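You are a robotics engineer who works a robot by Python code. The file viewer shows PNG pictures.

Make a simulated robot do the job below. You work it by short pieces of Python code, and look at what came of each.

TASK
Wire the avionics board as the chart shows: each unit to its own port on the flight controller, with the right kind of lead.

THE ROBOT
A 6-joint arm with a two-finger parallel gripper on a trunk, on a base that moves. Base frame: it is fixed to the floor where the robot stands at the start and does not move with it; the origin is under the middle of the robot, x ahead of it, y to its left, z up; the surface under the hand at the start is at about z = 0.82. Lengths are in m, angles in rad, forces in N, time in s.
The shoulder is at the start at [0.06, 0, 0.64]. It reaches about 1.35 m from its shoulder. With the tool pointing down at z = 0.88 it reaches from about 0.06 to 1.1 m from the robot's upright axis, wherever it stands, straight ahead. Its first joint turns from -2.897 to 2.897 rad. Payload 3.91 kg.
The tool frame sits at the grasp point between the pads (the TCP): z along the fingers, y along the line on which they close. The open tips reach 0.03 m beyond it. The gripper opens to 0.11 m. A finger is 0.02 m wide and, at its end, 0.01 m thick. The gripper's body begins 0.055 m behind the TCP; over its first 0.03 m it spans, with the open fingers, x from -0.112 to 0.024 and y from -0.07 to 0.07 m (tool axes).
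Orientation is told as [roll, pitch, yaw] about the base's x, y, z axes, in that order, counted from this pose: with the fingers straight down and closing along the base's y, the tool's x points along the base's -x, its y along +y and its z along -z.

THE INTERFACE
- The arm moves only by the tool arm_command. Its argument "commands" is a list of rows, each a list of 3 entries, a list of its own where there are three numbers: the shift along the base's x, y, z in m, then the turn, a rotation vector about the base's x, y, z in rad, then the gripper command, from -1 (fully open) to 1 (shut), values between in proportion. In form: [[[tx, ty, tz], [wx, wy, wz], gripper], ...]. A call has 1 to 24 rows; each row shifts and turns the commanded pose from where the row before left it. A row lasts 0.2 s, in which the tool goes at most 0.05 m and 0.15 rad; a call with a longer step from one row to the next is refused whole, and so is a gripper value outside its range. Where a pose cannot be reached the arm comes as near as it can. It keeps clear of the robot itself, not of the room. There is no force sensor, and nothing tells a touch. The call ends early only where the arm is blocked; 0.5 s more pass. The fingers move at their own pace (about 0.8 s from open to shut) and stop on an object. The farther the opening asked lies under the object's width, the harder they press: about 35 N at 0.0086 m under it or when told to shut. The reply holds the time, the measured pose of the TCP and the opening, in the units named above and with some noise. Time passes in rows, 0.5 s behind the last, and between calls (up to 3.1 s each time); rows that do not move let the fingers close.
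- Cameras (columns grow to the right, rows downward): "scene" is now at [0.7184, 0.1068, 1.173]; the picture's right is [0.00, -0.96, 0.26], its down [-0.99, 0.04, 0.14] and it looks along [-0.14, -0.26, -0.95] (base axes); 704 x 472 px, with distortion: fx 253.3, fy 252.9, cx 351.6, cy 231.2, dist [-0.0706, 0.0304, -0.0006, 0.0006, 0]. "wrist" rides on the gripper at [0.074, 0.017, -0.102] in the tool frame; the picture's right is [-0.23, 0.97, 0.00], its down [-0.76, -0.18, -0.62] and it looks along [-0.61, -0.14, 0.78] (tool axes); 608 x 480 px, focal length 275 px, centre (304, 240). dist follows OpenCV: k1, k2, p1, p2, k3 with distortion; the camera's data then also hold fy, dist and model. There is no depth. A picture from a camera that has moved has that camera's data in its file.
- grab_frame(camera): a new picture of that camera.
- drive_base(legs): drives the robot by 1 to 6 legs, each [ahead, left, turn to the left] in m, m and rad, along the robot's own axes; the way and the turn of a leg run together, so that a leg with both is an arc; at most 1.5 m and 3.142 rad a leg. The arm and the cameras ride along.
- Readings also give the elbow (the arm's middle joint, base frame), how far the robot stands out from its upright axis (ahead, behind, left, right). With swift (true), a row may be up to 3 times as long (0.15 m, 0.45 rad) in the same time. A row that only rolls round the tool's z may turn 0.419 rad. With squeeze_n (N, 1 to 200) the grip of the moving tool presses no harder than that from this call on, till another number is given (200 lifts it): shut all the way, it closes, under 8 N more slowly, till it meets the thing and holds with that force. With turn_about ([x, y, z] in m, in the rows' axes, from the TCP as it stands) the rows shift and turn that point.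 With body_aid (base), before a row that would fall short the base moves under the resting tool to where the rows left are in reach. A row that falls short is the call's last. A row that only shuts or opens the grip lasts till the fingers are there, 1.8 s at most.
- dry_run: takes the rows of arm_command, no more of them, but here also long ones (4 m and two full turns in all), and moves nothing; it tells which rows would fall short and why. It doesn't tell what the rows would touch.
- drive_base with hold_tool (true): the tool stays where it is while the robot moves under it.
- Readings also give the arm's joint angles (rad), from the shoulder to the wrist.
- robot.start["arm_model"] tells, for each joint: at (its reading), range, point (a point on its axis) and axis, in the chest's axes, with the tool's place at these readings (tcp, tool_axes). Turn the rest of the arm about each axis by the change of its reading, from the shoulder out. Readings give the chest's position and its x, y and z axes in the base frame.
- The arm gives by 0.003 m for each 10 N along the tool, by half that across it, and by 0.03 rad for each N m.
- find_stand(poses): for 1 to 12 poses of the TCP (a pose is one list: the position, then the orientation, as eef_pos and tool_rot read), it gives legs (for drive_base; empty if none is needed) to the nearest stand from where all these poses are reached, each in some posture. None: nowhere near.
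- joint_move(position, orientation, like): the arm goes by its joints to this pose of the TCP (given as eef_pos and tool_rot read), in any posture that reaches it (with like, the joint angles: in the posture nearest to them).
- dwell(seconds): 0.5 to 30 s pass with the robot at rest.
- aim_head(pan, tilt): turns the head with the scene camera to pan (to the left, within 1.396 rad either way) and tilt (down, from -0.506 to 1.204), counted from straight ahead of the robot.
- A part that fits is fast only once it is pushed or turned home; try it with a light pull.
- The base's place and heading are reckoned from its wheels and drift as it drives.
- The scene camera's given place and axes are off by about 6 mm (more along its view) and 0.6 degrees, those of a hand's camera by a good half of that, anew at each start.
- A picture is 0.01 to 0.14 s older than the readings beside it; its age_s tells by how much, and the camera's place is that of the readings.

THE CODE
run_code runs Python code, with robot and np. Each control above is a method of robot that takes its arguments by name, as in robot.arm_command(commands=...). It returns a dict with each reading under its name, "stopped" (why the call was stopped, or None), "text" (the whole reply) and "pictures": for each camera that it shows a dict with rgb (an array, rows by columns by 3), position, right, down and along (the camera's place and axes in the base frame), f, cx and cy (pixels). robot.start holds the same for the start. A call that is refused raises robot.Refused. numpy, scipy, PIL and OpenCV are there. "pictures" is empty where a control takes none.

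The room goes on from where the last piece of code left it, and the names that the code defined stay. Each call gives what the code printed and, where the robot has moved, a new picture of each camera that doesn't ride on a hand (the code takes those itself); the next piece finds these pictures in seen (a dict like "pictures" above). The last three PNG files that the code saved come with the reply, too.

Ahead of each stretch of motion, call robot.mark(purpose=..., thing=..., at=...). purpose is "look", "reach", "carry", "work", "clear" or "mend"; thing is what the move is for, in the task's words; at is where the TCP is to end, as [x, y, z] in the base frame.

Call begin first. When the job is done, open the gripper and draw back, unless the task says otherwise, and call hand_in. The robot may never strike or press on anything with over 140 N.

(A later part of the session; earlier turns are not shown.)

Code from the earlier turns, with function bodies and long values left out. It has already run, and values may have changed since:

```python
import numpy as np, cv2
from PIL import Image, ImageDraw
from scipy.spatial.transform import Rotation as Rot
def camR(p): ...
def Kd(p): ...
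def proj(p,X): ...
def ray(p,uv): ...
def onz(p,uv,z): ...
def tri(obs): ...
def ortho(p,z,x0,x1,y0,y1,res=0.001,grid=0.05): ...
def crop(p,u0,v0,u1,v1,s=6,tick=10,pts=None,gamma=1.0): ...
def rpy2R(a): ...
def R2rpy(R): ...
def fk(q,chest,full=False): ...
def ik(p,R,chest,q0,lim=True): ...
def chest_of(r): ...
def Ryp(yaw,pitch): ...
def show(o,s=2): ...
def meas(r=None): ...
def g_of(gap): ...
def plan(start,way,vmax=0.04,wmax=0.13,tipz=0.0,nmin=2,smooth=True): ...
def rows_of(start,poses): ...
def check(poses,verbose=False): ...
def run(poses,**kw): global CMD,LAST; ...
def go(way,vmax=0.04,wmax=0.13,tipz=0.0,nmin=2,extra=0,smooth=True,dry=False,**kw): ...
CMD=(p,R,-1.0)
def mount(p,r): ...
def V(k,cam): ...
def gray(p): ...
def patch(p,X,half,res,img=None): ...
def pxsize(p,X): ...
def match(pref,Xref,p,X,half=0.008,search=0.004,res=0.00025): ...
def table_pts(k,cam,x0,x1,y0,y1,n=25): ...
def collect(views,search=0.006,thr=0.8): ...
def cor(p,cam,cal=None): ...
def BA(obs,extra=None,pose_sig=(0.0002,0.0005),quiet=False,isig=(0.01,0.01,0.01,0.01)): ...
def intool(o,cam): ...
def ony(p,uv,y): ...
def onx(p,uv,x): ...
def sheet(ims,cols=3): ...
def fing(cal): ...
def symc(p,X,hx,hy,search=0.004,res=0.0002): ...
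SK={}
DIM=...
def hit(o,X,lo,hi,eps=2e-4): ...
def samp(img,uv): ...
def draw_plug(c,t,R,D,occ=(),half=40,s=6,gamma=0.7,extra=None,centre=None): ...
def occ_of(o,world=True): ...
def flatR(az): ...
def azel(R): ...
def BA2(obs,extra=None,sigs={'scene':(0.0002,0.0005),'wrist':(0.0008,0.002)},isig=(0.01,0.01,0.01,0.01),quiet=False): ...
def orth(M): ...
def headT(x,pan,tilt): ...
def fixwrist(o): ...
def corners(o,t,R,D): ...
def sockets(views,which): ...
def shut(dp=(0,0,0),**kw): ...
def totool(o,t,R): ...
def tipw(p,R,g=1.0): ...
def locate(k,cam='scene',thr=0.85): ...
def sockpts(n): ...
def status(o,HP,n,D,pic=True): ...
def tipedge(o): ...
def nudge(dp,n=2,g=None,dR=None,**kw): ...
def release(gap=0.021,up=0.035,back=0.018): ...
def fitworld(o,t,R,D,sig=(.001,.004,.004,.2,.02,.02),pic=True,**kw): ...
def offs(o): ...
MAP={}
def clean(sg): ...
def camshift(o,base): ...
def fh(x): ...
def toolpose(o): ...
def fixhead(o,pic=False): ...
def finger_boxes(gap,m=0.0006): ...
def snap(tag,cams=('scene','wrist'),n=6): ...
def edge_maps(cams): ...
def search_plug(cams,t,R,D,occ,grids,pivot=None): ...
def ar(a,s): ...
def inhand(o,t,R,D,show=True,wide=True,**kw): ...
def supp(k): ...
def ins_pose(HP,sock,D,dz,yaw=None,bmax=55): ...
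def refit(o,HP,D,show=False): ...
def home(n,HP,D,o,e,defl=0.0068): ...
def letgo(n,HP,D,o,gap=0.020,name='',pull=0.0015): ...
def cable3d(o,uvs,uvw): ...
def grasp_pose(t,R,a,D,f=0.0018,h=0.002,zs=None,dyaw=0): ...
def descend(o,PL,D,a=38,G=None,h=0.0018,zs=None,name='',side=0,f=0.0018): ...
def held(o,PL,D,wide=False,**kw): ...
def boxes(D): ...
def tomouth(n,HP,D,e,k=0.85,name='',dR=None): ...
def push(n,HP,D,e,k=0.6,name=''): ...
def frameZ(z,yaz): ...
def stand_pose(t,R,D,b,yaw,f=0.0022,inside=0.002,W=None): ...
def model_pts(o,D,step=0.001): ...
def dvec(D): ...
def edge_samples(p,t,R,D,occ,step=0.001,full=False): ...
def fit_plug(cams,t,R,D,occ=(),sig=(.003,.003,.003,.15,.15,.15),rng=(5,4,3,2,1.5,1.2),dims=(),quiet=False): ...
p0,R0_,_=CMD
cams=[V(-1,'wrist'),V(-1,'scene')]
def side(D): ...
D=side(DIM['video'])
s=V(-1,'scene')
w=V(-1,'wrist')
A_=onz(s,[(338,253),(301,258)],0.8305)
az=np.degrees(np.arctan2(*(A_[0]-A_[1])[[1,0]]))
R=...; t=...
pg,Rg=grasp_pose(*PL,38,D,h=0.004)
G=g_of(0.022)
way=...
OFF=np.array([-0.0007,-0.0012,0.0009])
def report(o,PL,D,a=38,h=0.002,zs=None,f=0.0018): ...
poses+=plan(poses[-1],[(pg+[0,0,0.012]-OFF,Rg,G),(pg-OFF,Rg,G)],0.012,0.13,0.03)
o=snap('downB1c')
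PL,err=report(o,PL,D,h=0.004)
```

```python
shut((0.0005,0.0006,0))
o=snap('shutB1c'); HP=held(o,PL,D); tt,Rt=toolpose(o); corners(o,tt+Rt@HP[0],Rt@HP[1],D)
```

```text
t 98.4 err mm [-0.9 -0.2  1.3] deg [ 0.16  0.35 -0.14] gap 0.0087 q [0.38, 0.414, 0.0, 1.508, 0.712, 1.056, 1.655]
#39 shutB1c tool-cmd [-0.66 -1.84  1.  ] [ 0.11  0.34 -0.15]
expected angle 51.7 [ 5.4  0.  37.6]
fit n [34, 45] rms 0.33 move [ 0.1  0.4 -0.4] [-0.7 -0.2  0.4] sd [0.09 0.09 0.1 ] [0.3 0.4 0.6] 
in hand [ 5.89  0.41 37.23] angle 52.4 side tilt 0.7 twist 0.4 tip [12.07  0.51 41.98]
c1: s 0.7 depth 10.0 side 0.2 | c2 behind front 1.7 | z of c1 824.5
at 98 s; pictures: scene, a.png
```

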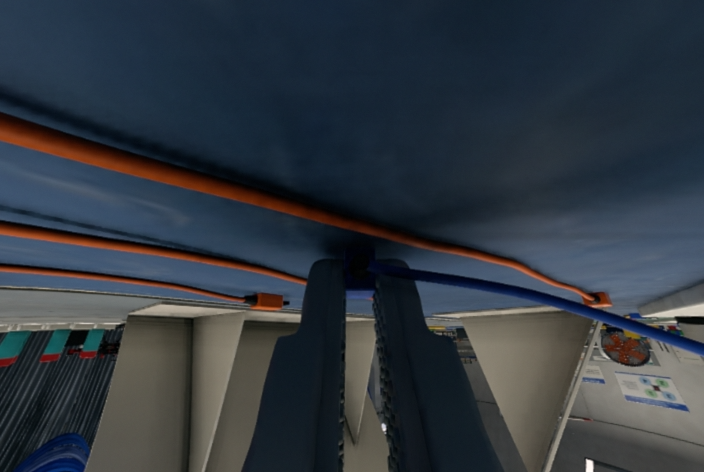

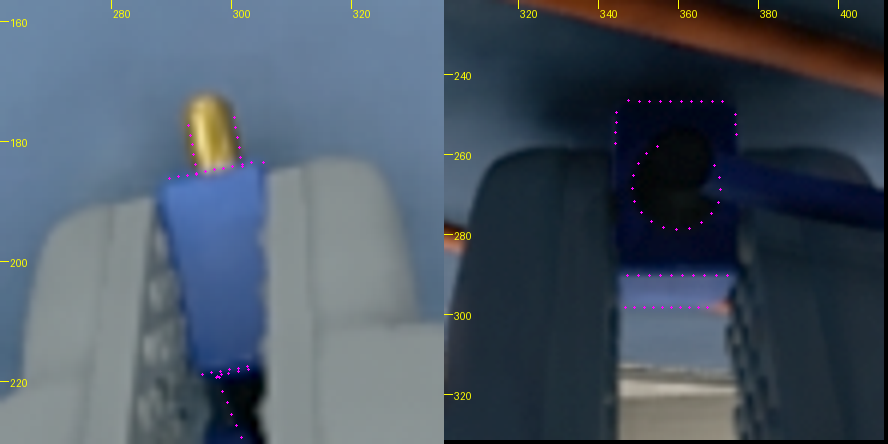

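```python
ph,Rh=ins_pose(HP,SK['VTX'],D,0.012); ph=ph-OFF
robot.mark(purpose='carry',thing='video lead to VTX',at=[float(v) for v in ph])
go([tipw([0.76,-0.385,0.885],Ryp(-130,27)),tipw([0.70,-0.26,0.975],Ryp(-90,3)),tipw([0.61,-0.19,1.0],Ryp(-48,-18)),tipw([0.515,-0.215,0.995],Ryp(-10,-40)),(ph+[-0.008,0,0.05],Rh,1.0),(ph,Rh,1.0)],tipz=0.03,vmax=0.035,wmax=0.14,extra=2)
o=snap('hoverVTX'); show(o,1); e=status(o,HP,'VTX',D)
```

```text
rows 26 margin [2.48 1.18 0.28 2.15 0.48 1.22] maxstep [0.05 0.07 0.11 0.15 0.18 0.2 ] end [ 0.04 -0.25  0.    2.28  0.08  0.19 -0.09]
t 104.7 err mm [-1.4 -0.1  2.7] deg [-0.07 -0.06 -0.13] gap 0.0087 q [0.051, -0.251, 0.0, 2.279, 0.101, 0.197, -0.115]
#40 hoverVTX tool-cmd [-1.17 -1.98  2.74] [ 0.   -0.07 -0.14]
tip - socket mm [-0.43 -0.81 13.87] axis lean deg [0.1 0.7] yaw -0.5
at 105 s; pictures: scene, s.png, w.png, a.png
```

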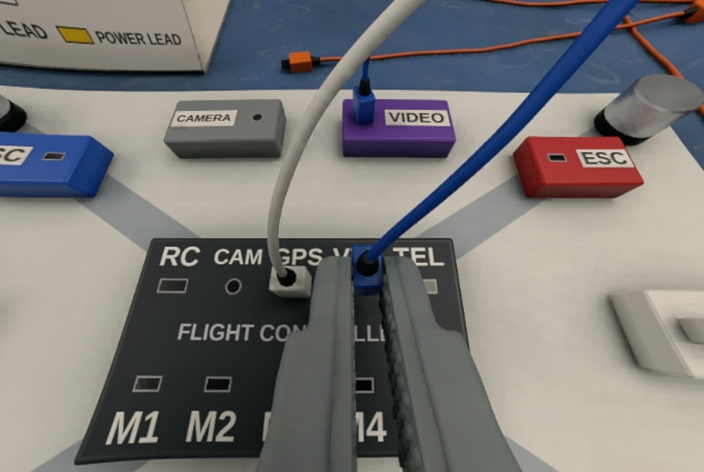

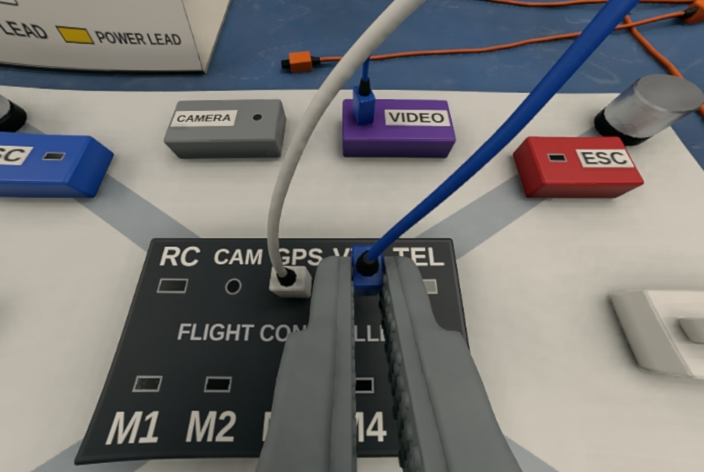

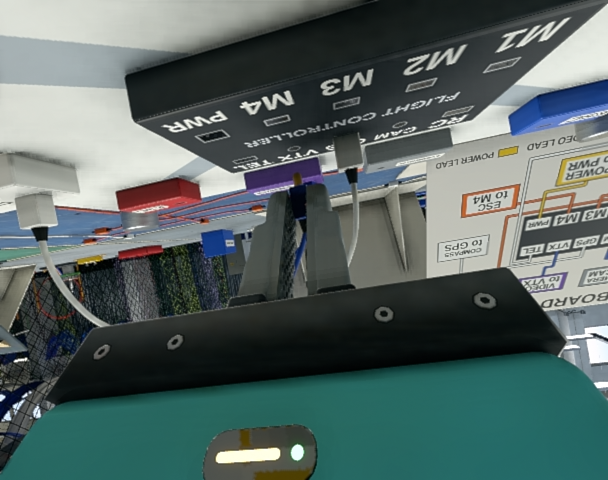

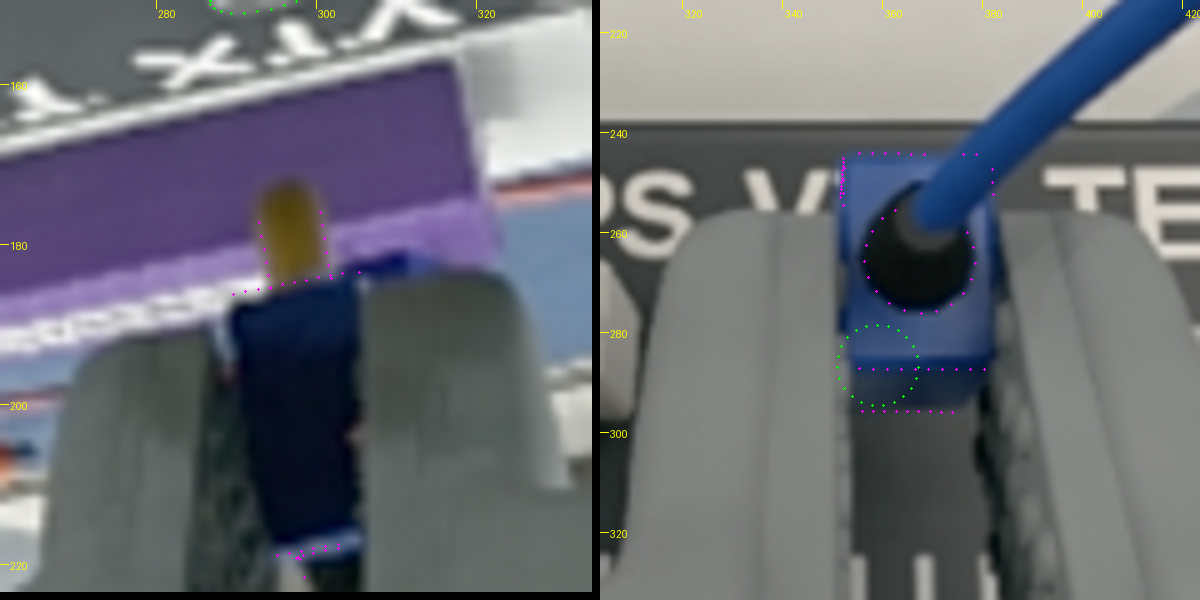

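```python
HP=(HP[0]-[0,0.0002,0],HP[1]); e=status(o,HP,'VTX',D,pic=False)
def tomouth(n,HP,D,e,o,name='',dR=None,w=0.5,gapz=0.0014):
    "aim between the hover's own offset and the usual settled one"
    adj=(offs(o)-OFF)*w
    robot.mark(purpose='carry',thing=name,at=[float(v) for v in CMD[0]-e-[0,0,0.008]])
    nudge(-e+adj+[0,0,gapz],dR=dR,n=max(2,int(np.ceil(e[2]/0.005))))
    o=snap('mouth'+n,n=4); e=status(o,HP,n,D); return o,e
o,e=tomouth('VTX',HP,D,e,o,name='video lead to VTX')
if np.abs(e[:2]).max()<0.0012: o,e,ok=push('VTX',HP,D,e,name='video lead into VTX')
```

```text
tip - socket mm [-0.43 -1.01 13.87] axis lean deg [0.1 0.7] yaw -0.5
t 105.6 err mm [-2.6 -1.4  2.3] deg [-0.04 -0.17 -0.2 ] gap 0.0087 q [0.049, -0.241, 0.0, 2.293, 0.103, 0.171, -0.115]
#41 mouthVTX tool-cmd [-0.05 -1.6   2.49] [ 0.   -0.09 -0.14]
tip - socket mm [ 0.9  -0.01  2.07] axis lean deg [0.1 0.7] yaw -0.5
t 106.7 err mm [-0.7 -0.3  3.5] deg [ 0.06 -0.69 -0.  ] gap 0.0087 q [0.049, -0.237, 0.0, 2.307, 0.136, 0.147, -0.148]
#42 enterVTX tool-cmd [-0.94 -1.55  4.59] [ 0.05 -0.66 -0.1 ]
tip - socket mm [-0.19  0.09 -3.44] axis lean deg [0.7 0.8] yaw -0.5
t 107.5 err mm [-1.7  1.4  7.8] deg [-0.05 -1.14 -0.08] gap 0.0087 q [0.049, -0.234, 0.0, 2.316, 0.157, 0.126, -0.169]
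#43 homeVTX tool-cmd [-1.13 -1.54  7.8 ] [-0.02 -1.18 -0.07]
tip - socket mm [-0.05  0.06 -7.96] axis lean deg [1.2 0.7] yaw -0.4
at 107 s; pictures: scene, a.png
```

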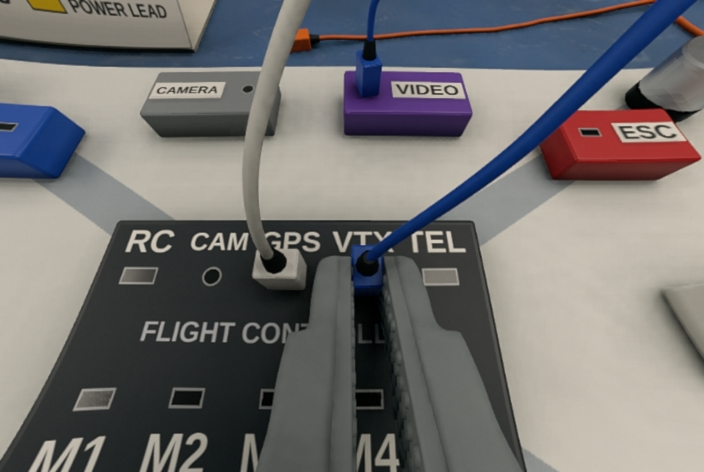

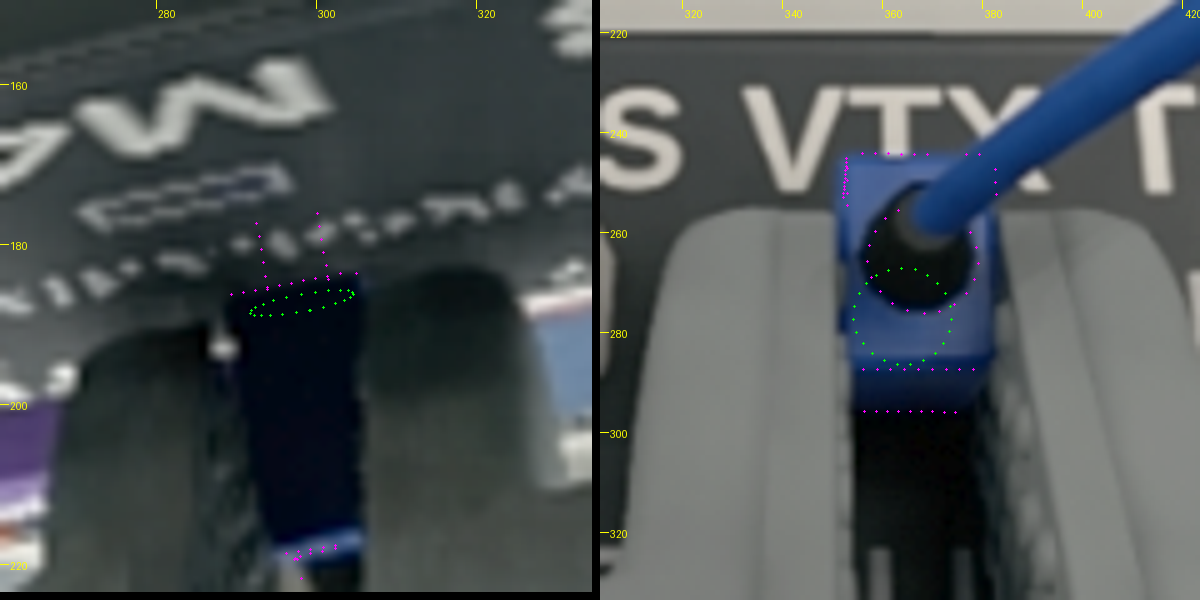

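```python
for k in DIM: DIM[k].update(W=0.0139,H=0.0097,L=0.0179)
w0=V(0,'wrist'); R=flatR(0); c=onz(w0,[(521,173)],0.828)[0]; c[2]=0.8255
t,R=fit_plug([w0],c+R[:,2]*0.009,R,DIM['video'],sig=(.0003,.004,.004,.15,.01,.01),rng=(3,2,1.5,1.2)); MAP['B2far']=(t,R,'video'); print(t,azel(R))
out=letgo('VTX',HP,D,o,gap=0.0155,name='video lead at VTX')
G=g_of(0.024)
robot.mark(purpose='reach',thing='second video lead',at=[0.645,0.25,0.852])
go([out,tipw([0.44,-0.215,0.945],Ryp(0,-47),G),tipw([0.42,-0.10,1.02],Ryp(12,-30),G)],tipz=0.03)
o=snap('over2',n=3); show(o,2)
```

```text
fit n [127] rms 0.22 move [-0.  -1.9  0.3] [ 5.1 -0.   0.1] sd [0.3  0.39 0.34] [1.4 0.6 0.6] 
[0.66901521 0.24926226 0.82547606] [ 5.1 -0.  -0.1]
t 108.1 err mm [-1.2  1.3  0. ] deg [ 0.03 -0.06  0.01] gap 0.0087 q [0.049, -0.234, 0.0, 2.309, 0.134, 0.152, -0.147]
#44 pullVTX tool-cmd [-0.61 -1.53  0.04] [ 0.07 -0.09 -0.08]
tip - socket mm [-0.21  0.13 -7.93] axis lean deg [0.1 0.8] yaw -0.5
t 108.9 err mm [-2.1  0.2  0.4] deg [ 0.11  0.17 -0.7 ] gap 0.0159 q [0.047, -0.236, 0.0, 2.306, 0.08, 0.155, -0.087]
rows 8 margin [2.67 1.07 0.26 2.75 1.03 2.88] maxstep [0.07 0.06 0.08 0.03 0.17 0.04] end [-0.19 -0.33  0.    1.97  0.01  0.98 -0.01]
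t 111.8 err mm [-0.1 -0.1 -1.6] deg [-0.02 -0.14 -0.23] gap 0.0239 q [-0.195, -0.333, 0.0, 1.974, 0.0, 0.976, -0.003]
#45 over2 tool-cmd [ 0.65 -1.8  -0.97] [-0.06 -0.13 -0.29]
at 112 s; pictures: scene, s.png, w.png
```

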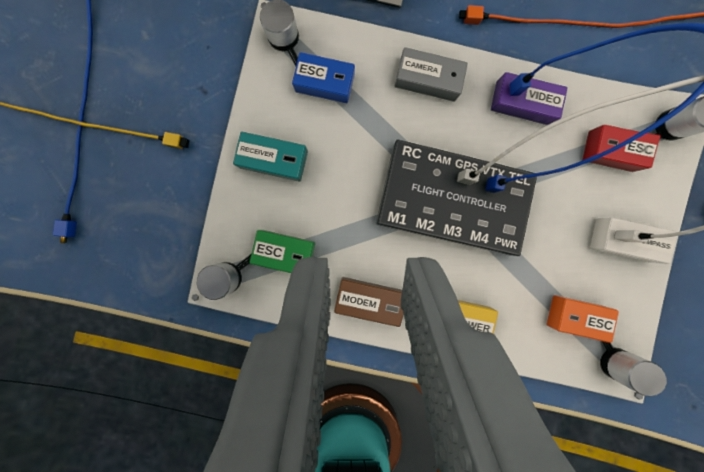

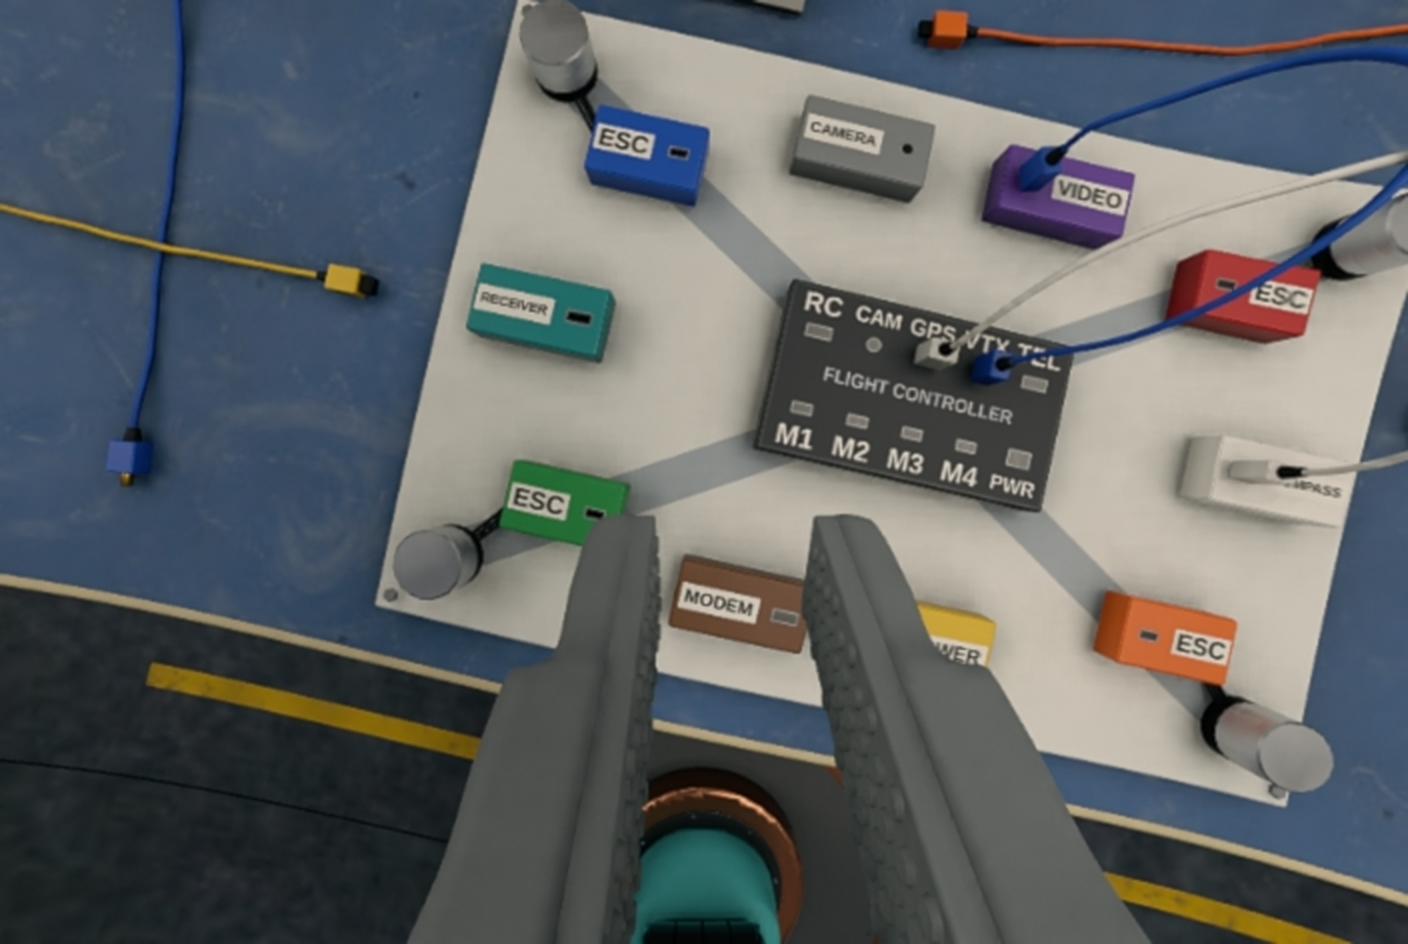

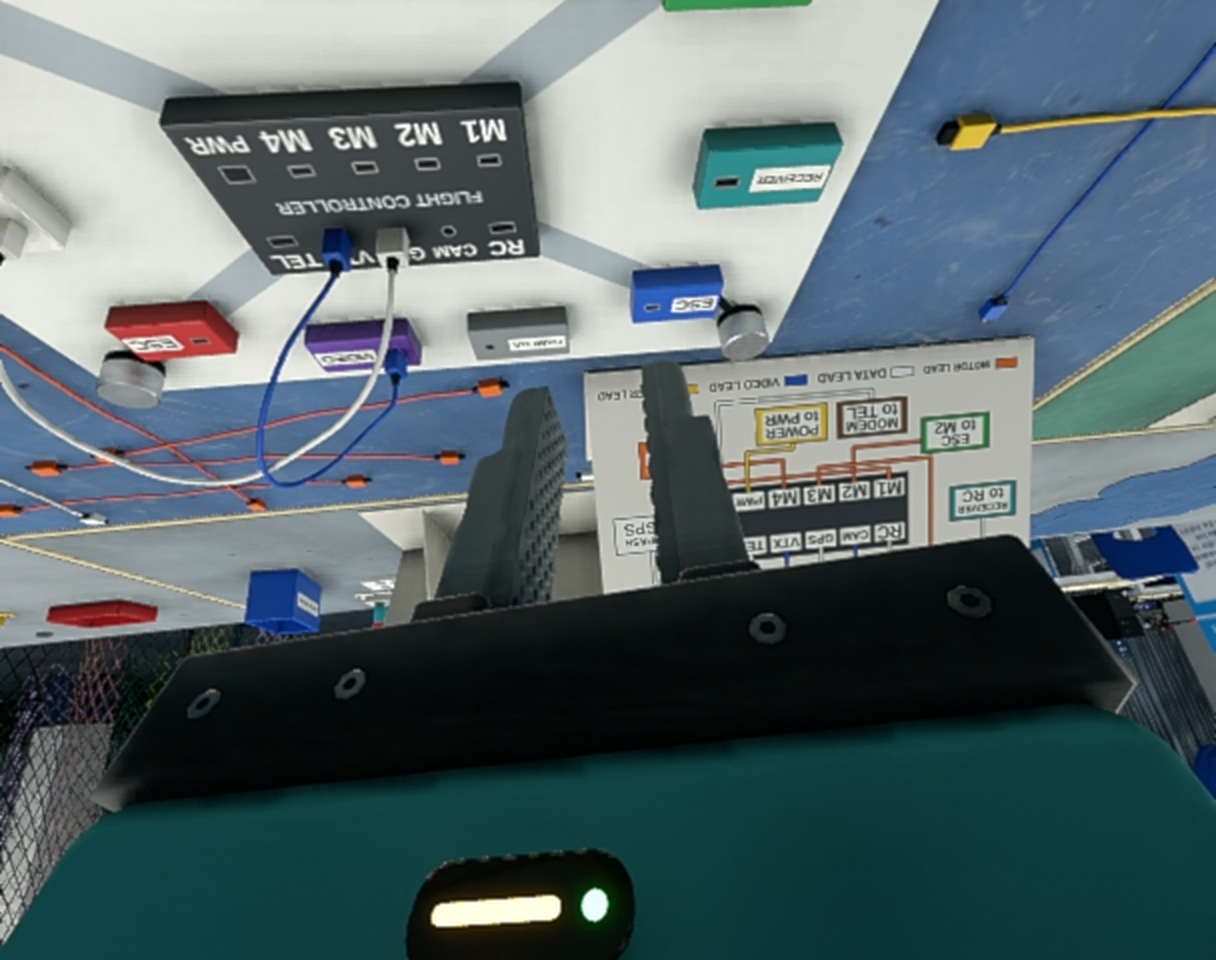

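```python
D=DIM['video']; t,R,_=MAP['B2far']; PL=(t,flatR(3))
pg,Rg=grasp_pose(*PL,38,D)
go([tipw([0.50,0.07,1.0],Ryp(65,-10),G),tipw([0.59,0.20,0.95],Ryp(125,15),G),(pg+[-0.006,0,0.035]-OFF,Rg,G)],tipz=0.03,wmax=0.14,extra=1)
o=snap('hoverB2'); PL=fitworld(o,*PL,D)
def descend(o,PL,D,a=38,G=None,h=0.0018,zs=None,name='',side=0,f=0.0018):
    G=CMD[2] if G is None else G
    pg,Rg=grasp_pose(*PL,a,D,h=h,zs=zs,f=f); pc=pg-(0.4*offs(o)+0.6*OFF)*[1,1,0]-[0,0,0.001]+Rg[:,1]*side
    robot.mark(purpose='reach',thing=name,at=[float(v) for v in pg])
    go([(pc+[0,0,0.012],Rg,G),(pc,Rg,G)],vmax=0.015,tipz=0.025)
    o=snap('down'); PL,err=report(o,PL,D,a,h,zs,f)
    return o,PL,err
```

```text
rows 26 margin [2.21 1.13 0.59 2.32 0.52 0.77] maxstep [0.03 0.05 0.06 0.05 0.11 0.11] end [-0.63  0.3   0.    1.63 -0.55  0.72 -2.23]
t 118.5 err mm [ 0.2 -0.1  1.6] deg [ 0.17  0.31 -0.19] gap 0.0239 q [-0.635, 0.288, 0.0, 1.63, -0.543, 0.726, -2.227]
#46 hoverB2 tool-cmd [ 0.83 -1.01  0.96] [ 0.04  0.35 -0.29]
fit n [121, 86] rms 0.34 move [-1.  -0.2  0.4] [ 2.8  0.3 -1. ] sd [0.1  0.07 0.09] [0.3 0.4 0.5] 
plug [669.4 249.5 824.5] [5.8 0.3 1. ]
at 119 s; pictures: scene, a.png
```

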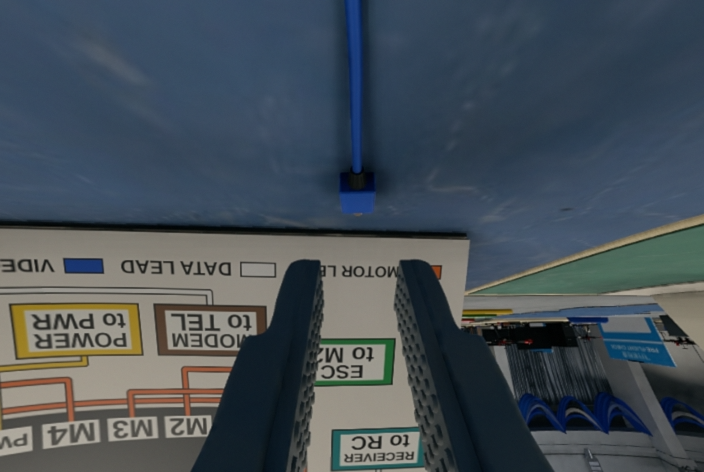

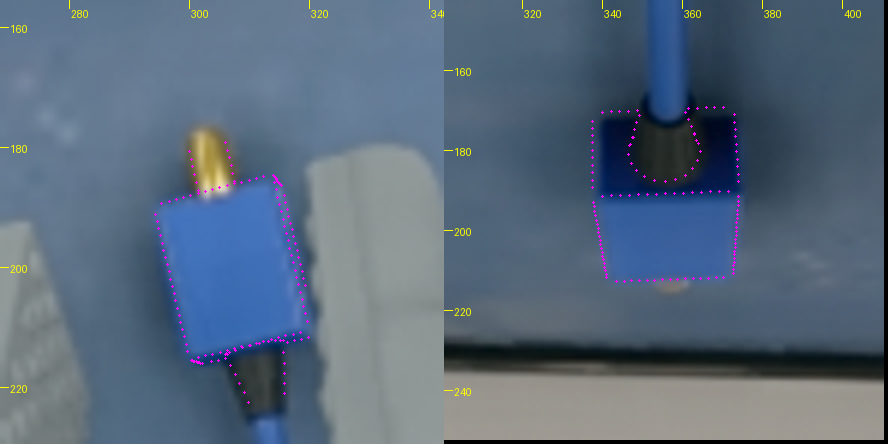

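```python
def grab(o,PL,D,err,a=38,wide=False):
    c=-err*[0.8,0.8,0.8]
    if abs(c[2])<0.0006: c[2]=0
    if np.linalg.norm(c)<0.0007: c[:]=0
    shut(c)
    o=snap('shut'); HP=held(o,PL,D,wide=wide); tt,Rt=toolpose(o); corners(o,tt+Rt@HP[0],Rt@HP[1],D); return o,HP
o,PL,err=descend(o,PL,D,zs=0.82,name='second video lead'); Image.open('a.png').save('b.png')
if np.abs(err).max()<0.003: o,HP=grab(o,PL,D,err)
```

```text
rows 4 margin [2.23 1.75 0.89 2.31 1.28 0.74] maxstep [0.01 0.01 0.01 0.01 0.03 0.02] end [-0.62  0.31  0.    1.67 -0.55  0.63 -2.26]
t 119.7 err mm [ 0.1 -1.2  0.7] deg [ 0.21  0.15 -0.07] gap 0.0239 q [-0.62, 0.304, 0.0, 1.677, -0.545, 0.635, -2.255]
#47 down tool-cmd [ 0.05 -2.25  0.19] [ 0.24  0.18 -0.14]
fit n [122, 116] rms 0.32 move [ 0.8  0.  -0.2] [-1.3 -0.2  1.3] sd [0.05 0.05 0.06] [0.2 0.3 0.4] 
plug [669.2 249.5 825.4] [ 4.5  0.1 -0.3]
c1: s 1.0 depth 9.2 side 1.7 | c2 behind front 1.5 | z of c1 821.0
off [ 0.4 -1.7 -0.8] yaw off 1.1
t 120.4 err mm [-0.8 -0.5 -0.6] deg [ 0.17  0.14 -0.1 ] gap 0.0128 q [-0.623, 0.305, 0.0, 1.674, -0.545, 0.639, -2.253]
#48 shut tool-cmd [ 0.19 -1.53 -0.25] [ 0.15  0.26 -0.15]
expected angle 52.4 [ 6.4  0.  36.3]
fit n [30, 46] rms 0.27 move [ 0.1 -0.1 -0. ] [0.5 0.5 0. ] sd [0.06 0.1  0.09] [0.3 0.3 0.5] 
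in hand [ 6.77 -0.06 35.37] angle 54.8 side tilt -0.5 twist 0.0 tip [13.15 -0.14 39.86]
c1: s 1.1 depth 9.3 side 0.3 | c2 behind front 1.0 | z of c1 821.1
at 120 s; pictures: scene, b.png, a.png
```

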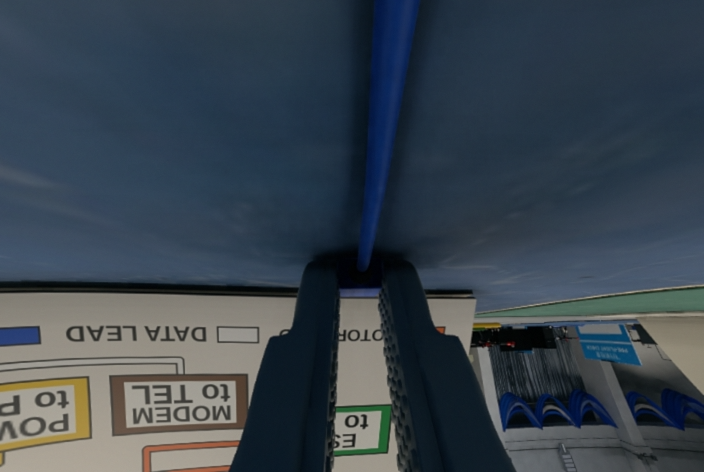

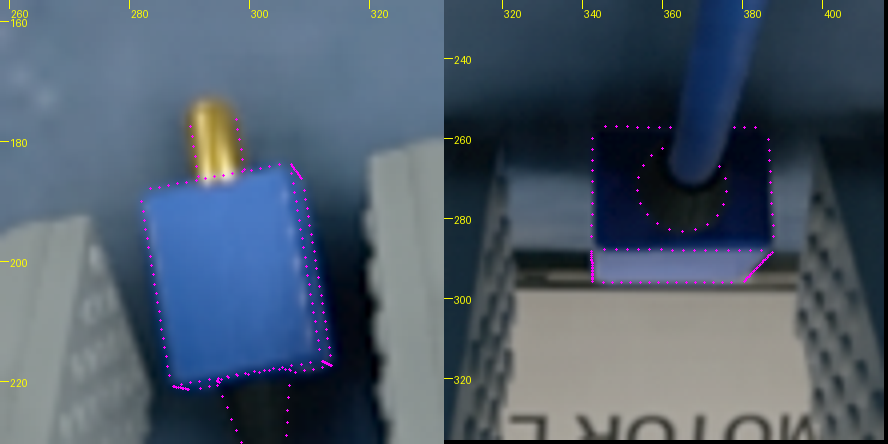

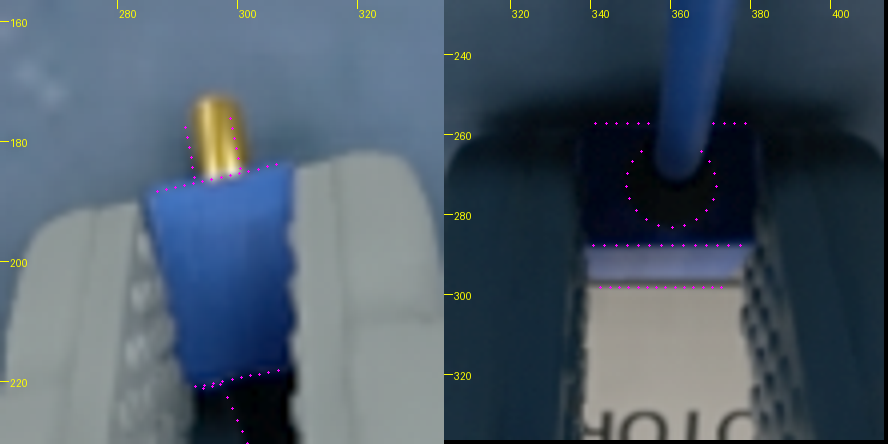

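```python
t,R=totool(o,*PL); z=R[:,2]*[1,0,1]; z/=np.linalg.norm(z); y=np.array([0,np.sign(R[1,1]),0.]); HP=(t*[1,0,1]+[0,0.0003,0],np.c_[np.cross(y,z),y,z]); print(HP[0])
def Rlean(yaw,lean,az): 
    "tool rolled to yaw, then its fingers leaned by 'lean' toward azimuth az"
    a=np.radians(az); return Rot.from_rotvec(np.radians(lean)*np.array([np.sin(a),-np.cos(a),0])).as_matrix()@Ryp(yaw,0)
ph,Rh=ins_pose(HP,SK['uCAMERA'],D,0.008,yaw=-55); ph=ph-OFF
robot.mark(purpose='carry',thing='second video lead to CAMERA',at=[float(v) for v in ph])
go([tipw([0.645,0.248,0.89],Ryp(184,35)),tipw([0.59,0.235,1.05],Rlean(160,27,10)),tipw([0.57,0.21,1.17],Rlean(125,24,15))],tipz=0.03,vmax=0.03)
o=snap('hangB2',n=2); show(o,1)
```

```text
[0.00642633 0.0003     0.03633774]
rows 14 margin [2.23 1.66 0.89 2.32 0.6  0.67] maxstep [0.01 0.02 0.05 0.05 0.07 0.11] end [-0.59  0.2   0.    1.13 -0.14  1.41 -1.59]
t 123.7 err mm [0.2 0.3 1.6] deg [ 0.28  0.27 -0.04] gap 0.0128 q [-0.597, 0.201, 0.0, 1.124, -0.134, 1.421, -1.581]
#49 hangB2 tool-cmd [1.14 0.02 2.39] [ 0.28  0.32 -0.17]
at 124 s; pictures: scene, s.png, w.png
```

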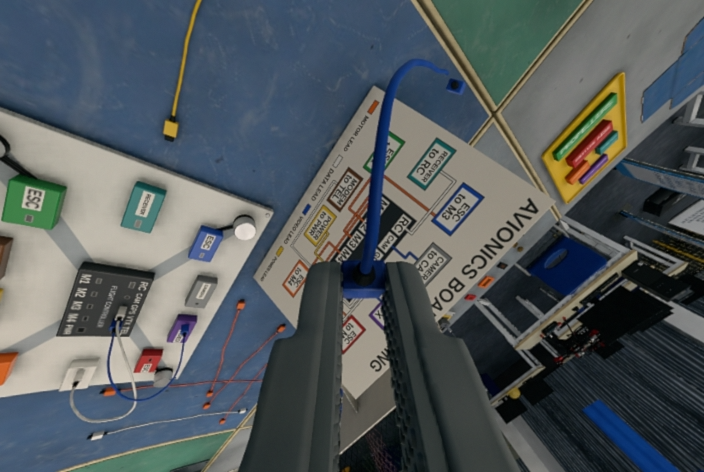

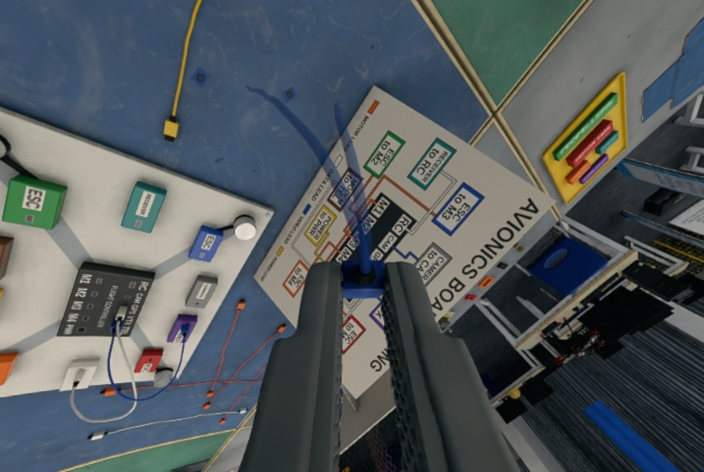

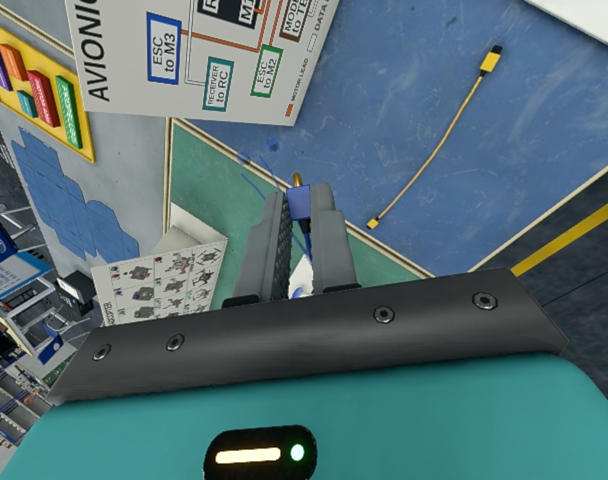

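```python
ims=[]
for i in range(2):
    p=robot.grab_frame(camera='scene')['pictures']['scene']; ims.append(Image.fromarray(p['rgb'])); print(p['age_s'],p['position'])
sheet(ims,2).save('a.png')
```

```text
0.026 [0.5133 0.2522 1.2236]
0.039 [0.5133 0.2521 1.2236]
at 127 s; pictures: a.png
```

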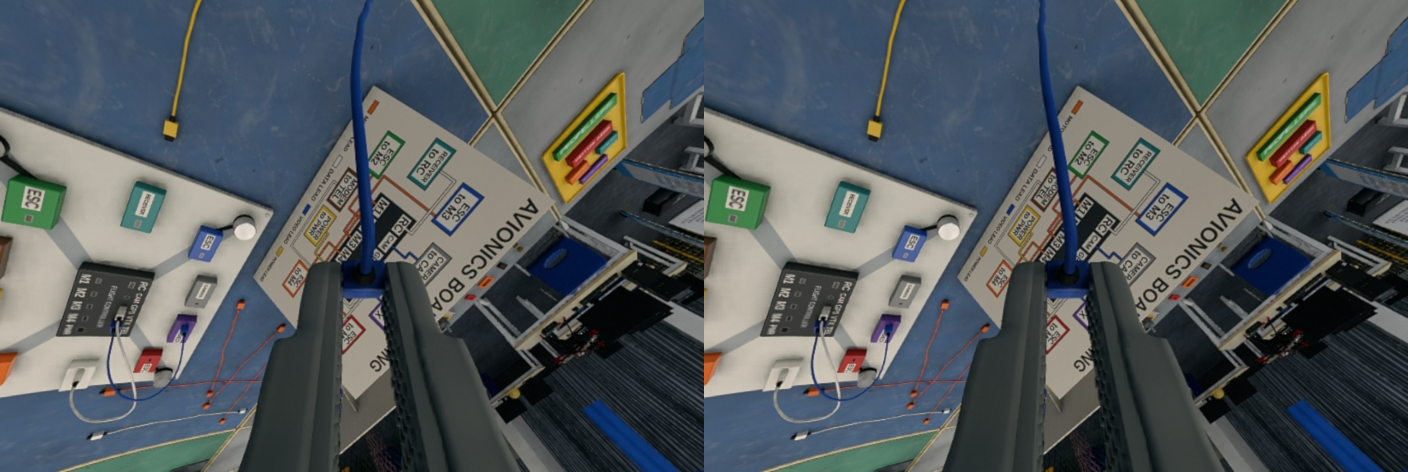

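```python
go([tipw([0.605,0.03,1.19],Rlean(90,22,10)),tipw([0.655,-0.16,1.18],Rlean(35,15,0)),tipw([0.715,-0.29,1.115],Ryp(-50,0))],tipz=0.03,vmax=0.028,wmax=0.12,extra=2)
o=snap('hangB2b',n=1); show(o,1)
HP=inhand(o,*HP,D,wide=False)
```

```text
rows 31 margin [2.27 1.6  0.83 2.73 0.16 1.42] maxstep [0.04 0.02 0.02 0.01 0.02 0.11] end [0.12 0.44 0.   0.86 0.   1.84 0.76]
t 137.9 err mm [-0.1 -0.2  0.5] deg [-0.15  0.1  -0.31] gap 0.0128 q [0.113, 0.429, 0.0, 0.862, -0.003, 1.848, 0.768]
#50 hangB2b tool-cmd [ 0.83 -2.13  0.65] [-0.16  0.16 -0.16]
fit n [48, 50] rms 0.29 move [ 0.1 -0.  -0.5] [ 0.  -1.3 -0.5] sd [0.06 0.07 0.07] [0.2 0.2 0.5] 
in hand [ 6.11  0.29 35.92] angle 51.0 side tilt -0.0 twist -0.5 tip [12.17  0.28 40.83]
at 138 s; pictures: scene, s.png, w.png, a.png
```

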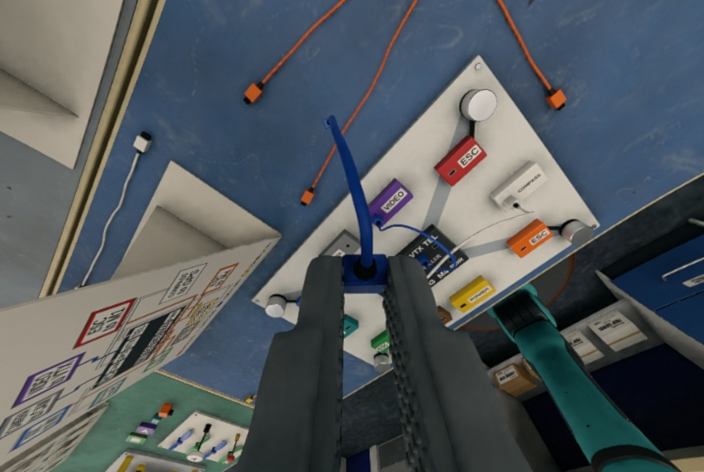

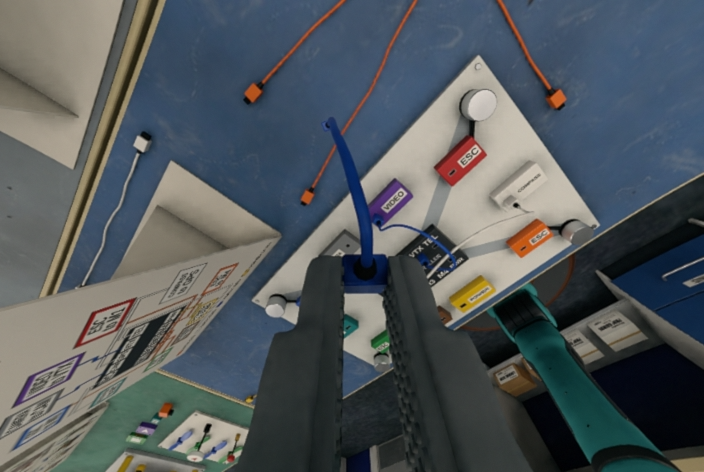

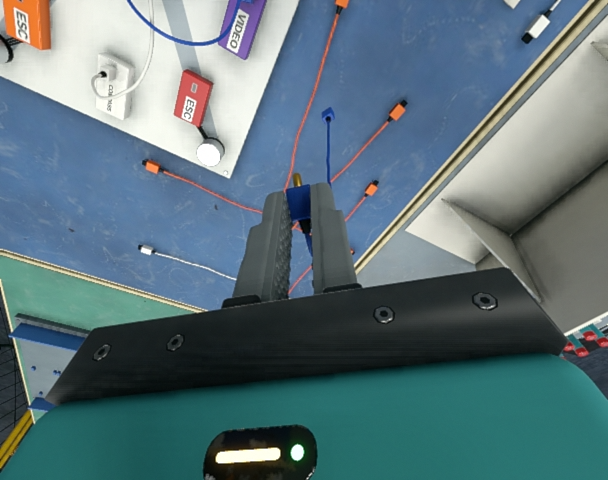

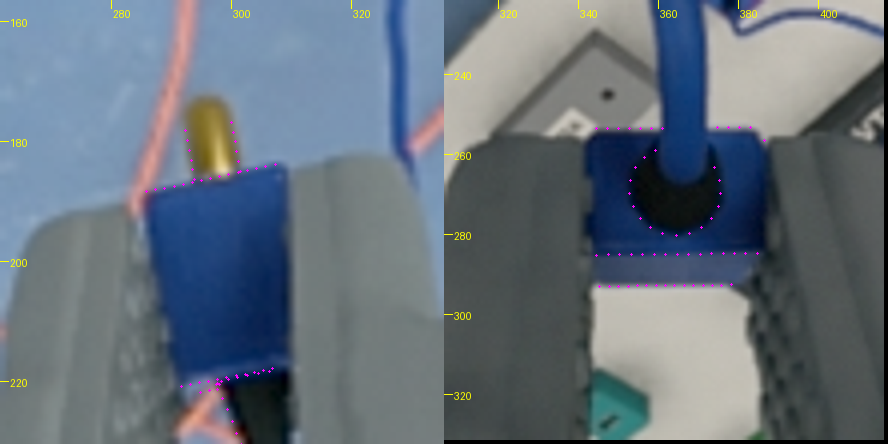

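```python
ph,Rh=ins_pose(HP,SK['uCAMERA'],D,0.007,yaw=-55); ph=ph-OFF
go([tipw([0.722,-0.30,1.045],Ryp(-50,-4)),tipw([0.675,-0.238,0.965],Ryp(-52,-30)),(ph+[0.004,-0.005,0.03],Ryp(-55,-49),1.0),(ph,Rh,1.0)],tipz=0.03,vmax=0.025,wmax=0.12,extra=1)
o=snap('hoverCAMERA'); show(o,1); e=status(o,HP,'uCAMERA',D)
```

```text
rows 17 margin [2.56 1.57 0.66 1.85 0.16 1.23] maxstep [0.04 0.05 0.12 0.11 0.13 0.13] end [-0.3   0.12  0.    1.91 -1.02  1.06  1.78]
t 145.2 err mm [-1.8  1.  -1. ] deg [-0.06 -0.04 -0.41] gap 0.0128 q [-0.302, 0.117, 0.0, 1.911, -1.016, 1.068, 1.78]
#51 hoverCAMERA tool-cmd [-1.32 -1.16  0.27] [-0.08 -0.11 -0.37]
tip - socket mm [-0.68 -0.1   6.42] axis lean deg [ 0.1 -0.1] yaw -54.0
at 145 s; pictures: scene, s.png, w.png, a.png
```

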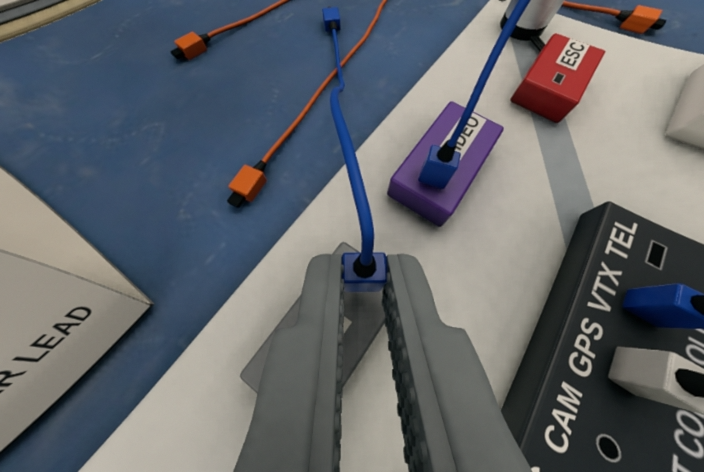

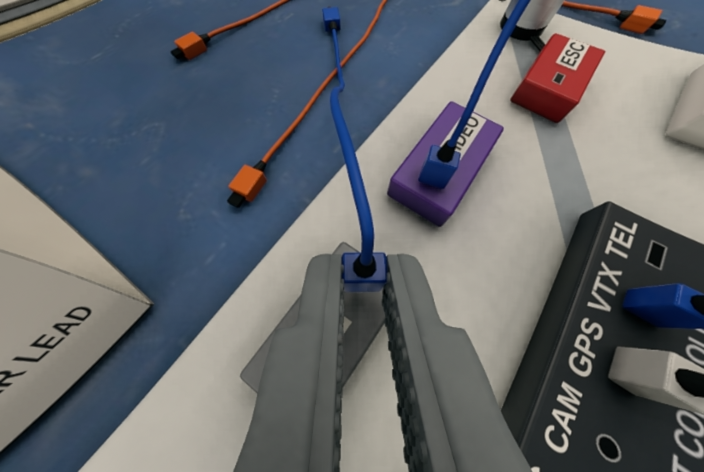

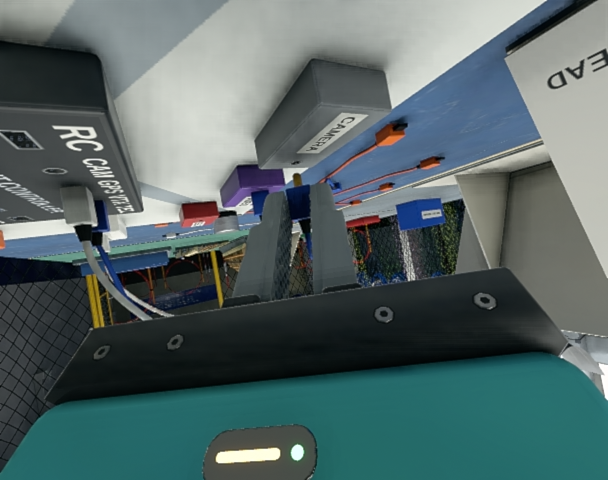

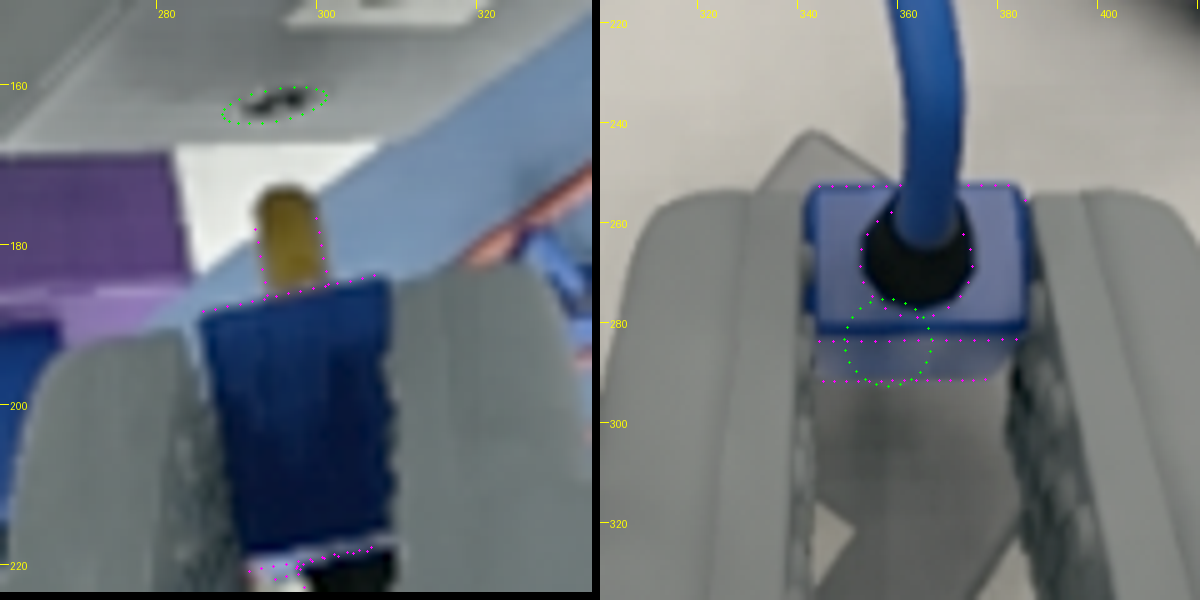

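```python
HP=refit(o,HP,D); e=status(o,HP,'uCAMERA',D,pic=False)
o,e=tomouth('uCAMERA',HP,D,e,o,name='second video lead to CAMERA')
if np.abs(e[:2]).max()<0.0012: o,e,ok=push('uCAMERA',HP,D,e,name='second video lead into CAMERA')
```

```text
fit n [44, 50] rms 0.3 move [-0.1  0.  -0.1] [-0.2  0.9  0.1] sd [0.06 0.07 0.07] [0.2 0.3 0.4] 
in hand [ 5.96  0.31 35.88] angle 51.9 tip [12.1   0.34 40.7 ]
tip - socket mm [-0.67 -0.02  6.56] axis lean deg [-0.2  0.7] yaw -54.1
t 146.0 err mm [-1.9  0.4  0.6] deg [-0.04 -0.07 -0.36] gap 0.0128 q [-0.302, 0.12, 0.0, 1.916, -1.019, 1.063, 1.789]
#52 mouthuCAMERA tool-cmd [-1.36 -1.09  1.35] [-0.07 -0.13 -0.39]
tip - socket mm [-0.35  0.09  2.16] axis lean deg [-0.2  0.7] yaw -54.1
t 146.9 err mm [-2.8 -0.7  4.7] deg [-0.23 -0.2  -0.47] gap 0.0128 q [-0.302, 0.126, 0.0, 1.922, -1.03, 1.059, 1.801]
#53 enteruCAMERA tool-cmd [-1.17 -0.79  4.06] [-0.29 -0.3  -0.38]
tip - socket mm [ 0.16  0.2  -2.96] axis lean deg [-0.1  0.5] yaw -54.1
t 147.8 err mm [-2.2  1.3  7.8] deg [-0.66 -0.59 -0.44] gap 0.0128 q [-0.304, 0.129, 0.0, 1.93, -1.045, 1.056, 1.82]
#54 homeuCAMERA tool-cmd [-1.45 -0.56  8.05] [-0.69 -0.75 -0.38]
tip - socket mm [ 0.15  0.19 -7.7 ] axis lean deg [0.4 0.1] yaw -54.1
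at 148 s; pictures: scene, a.png
```

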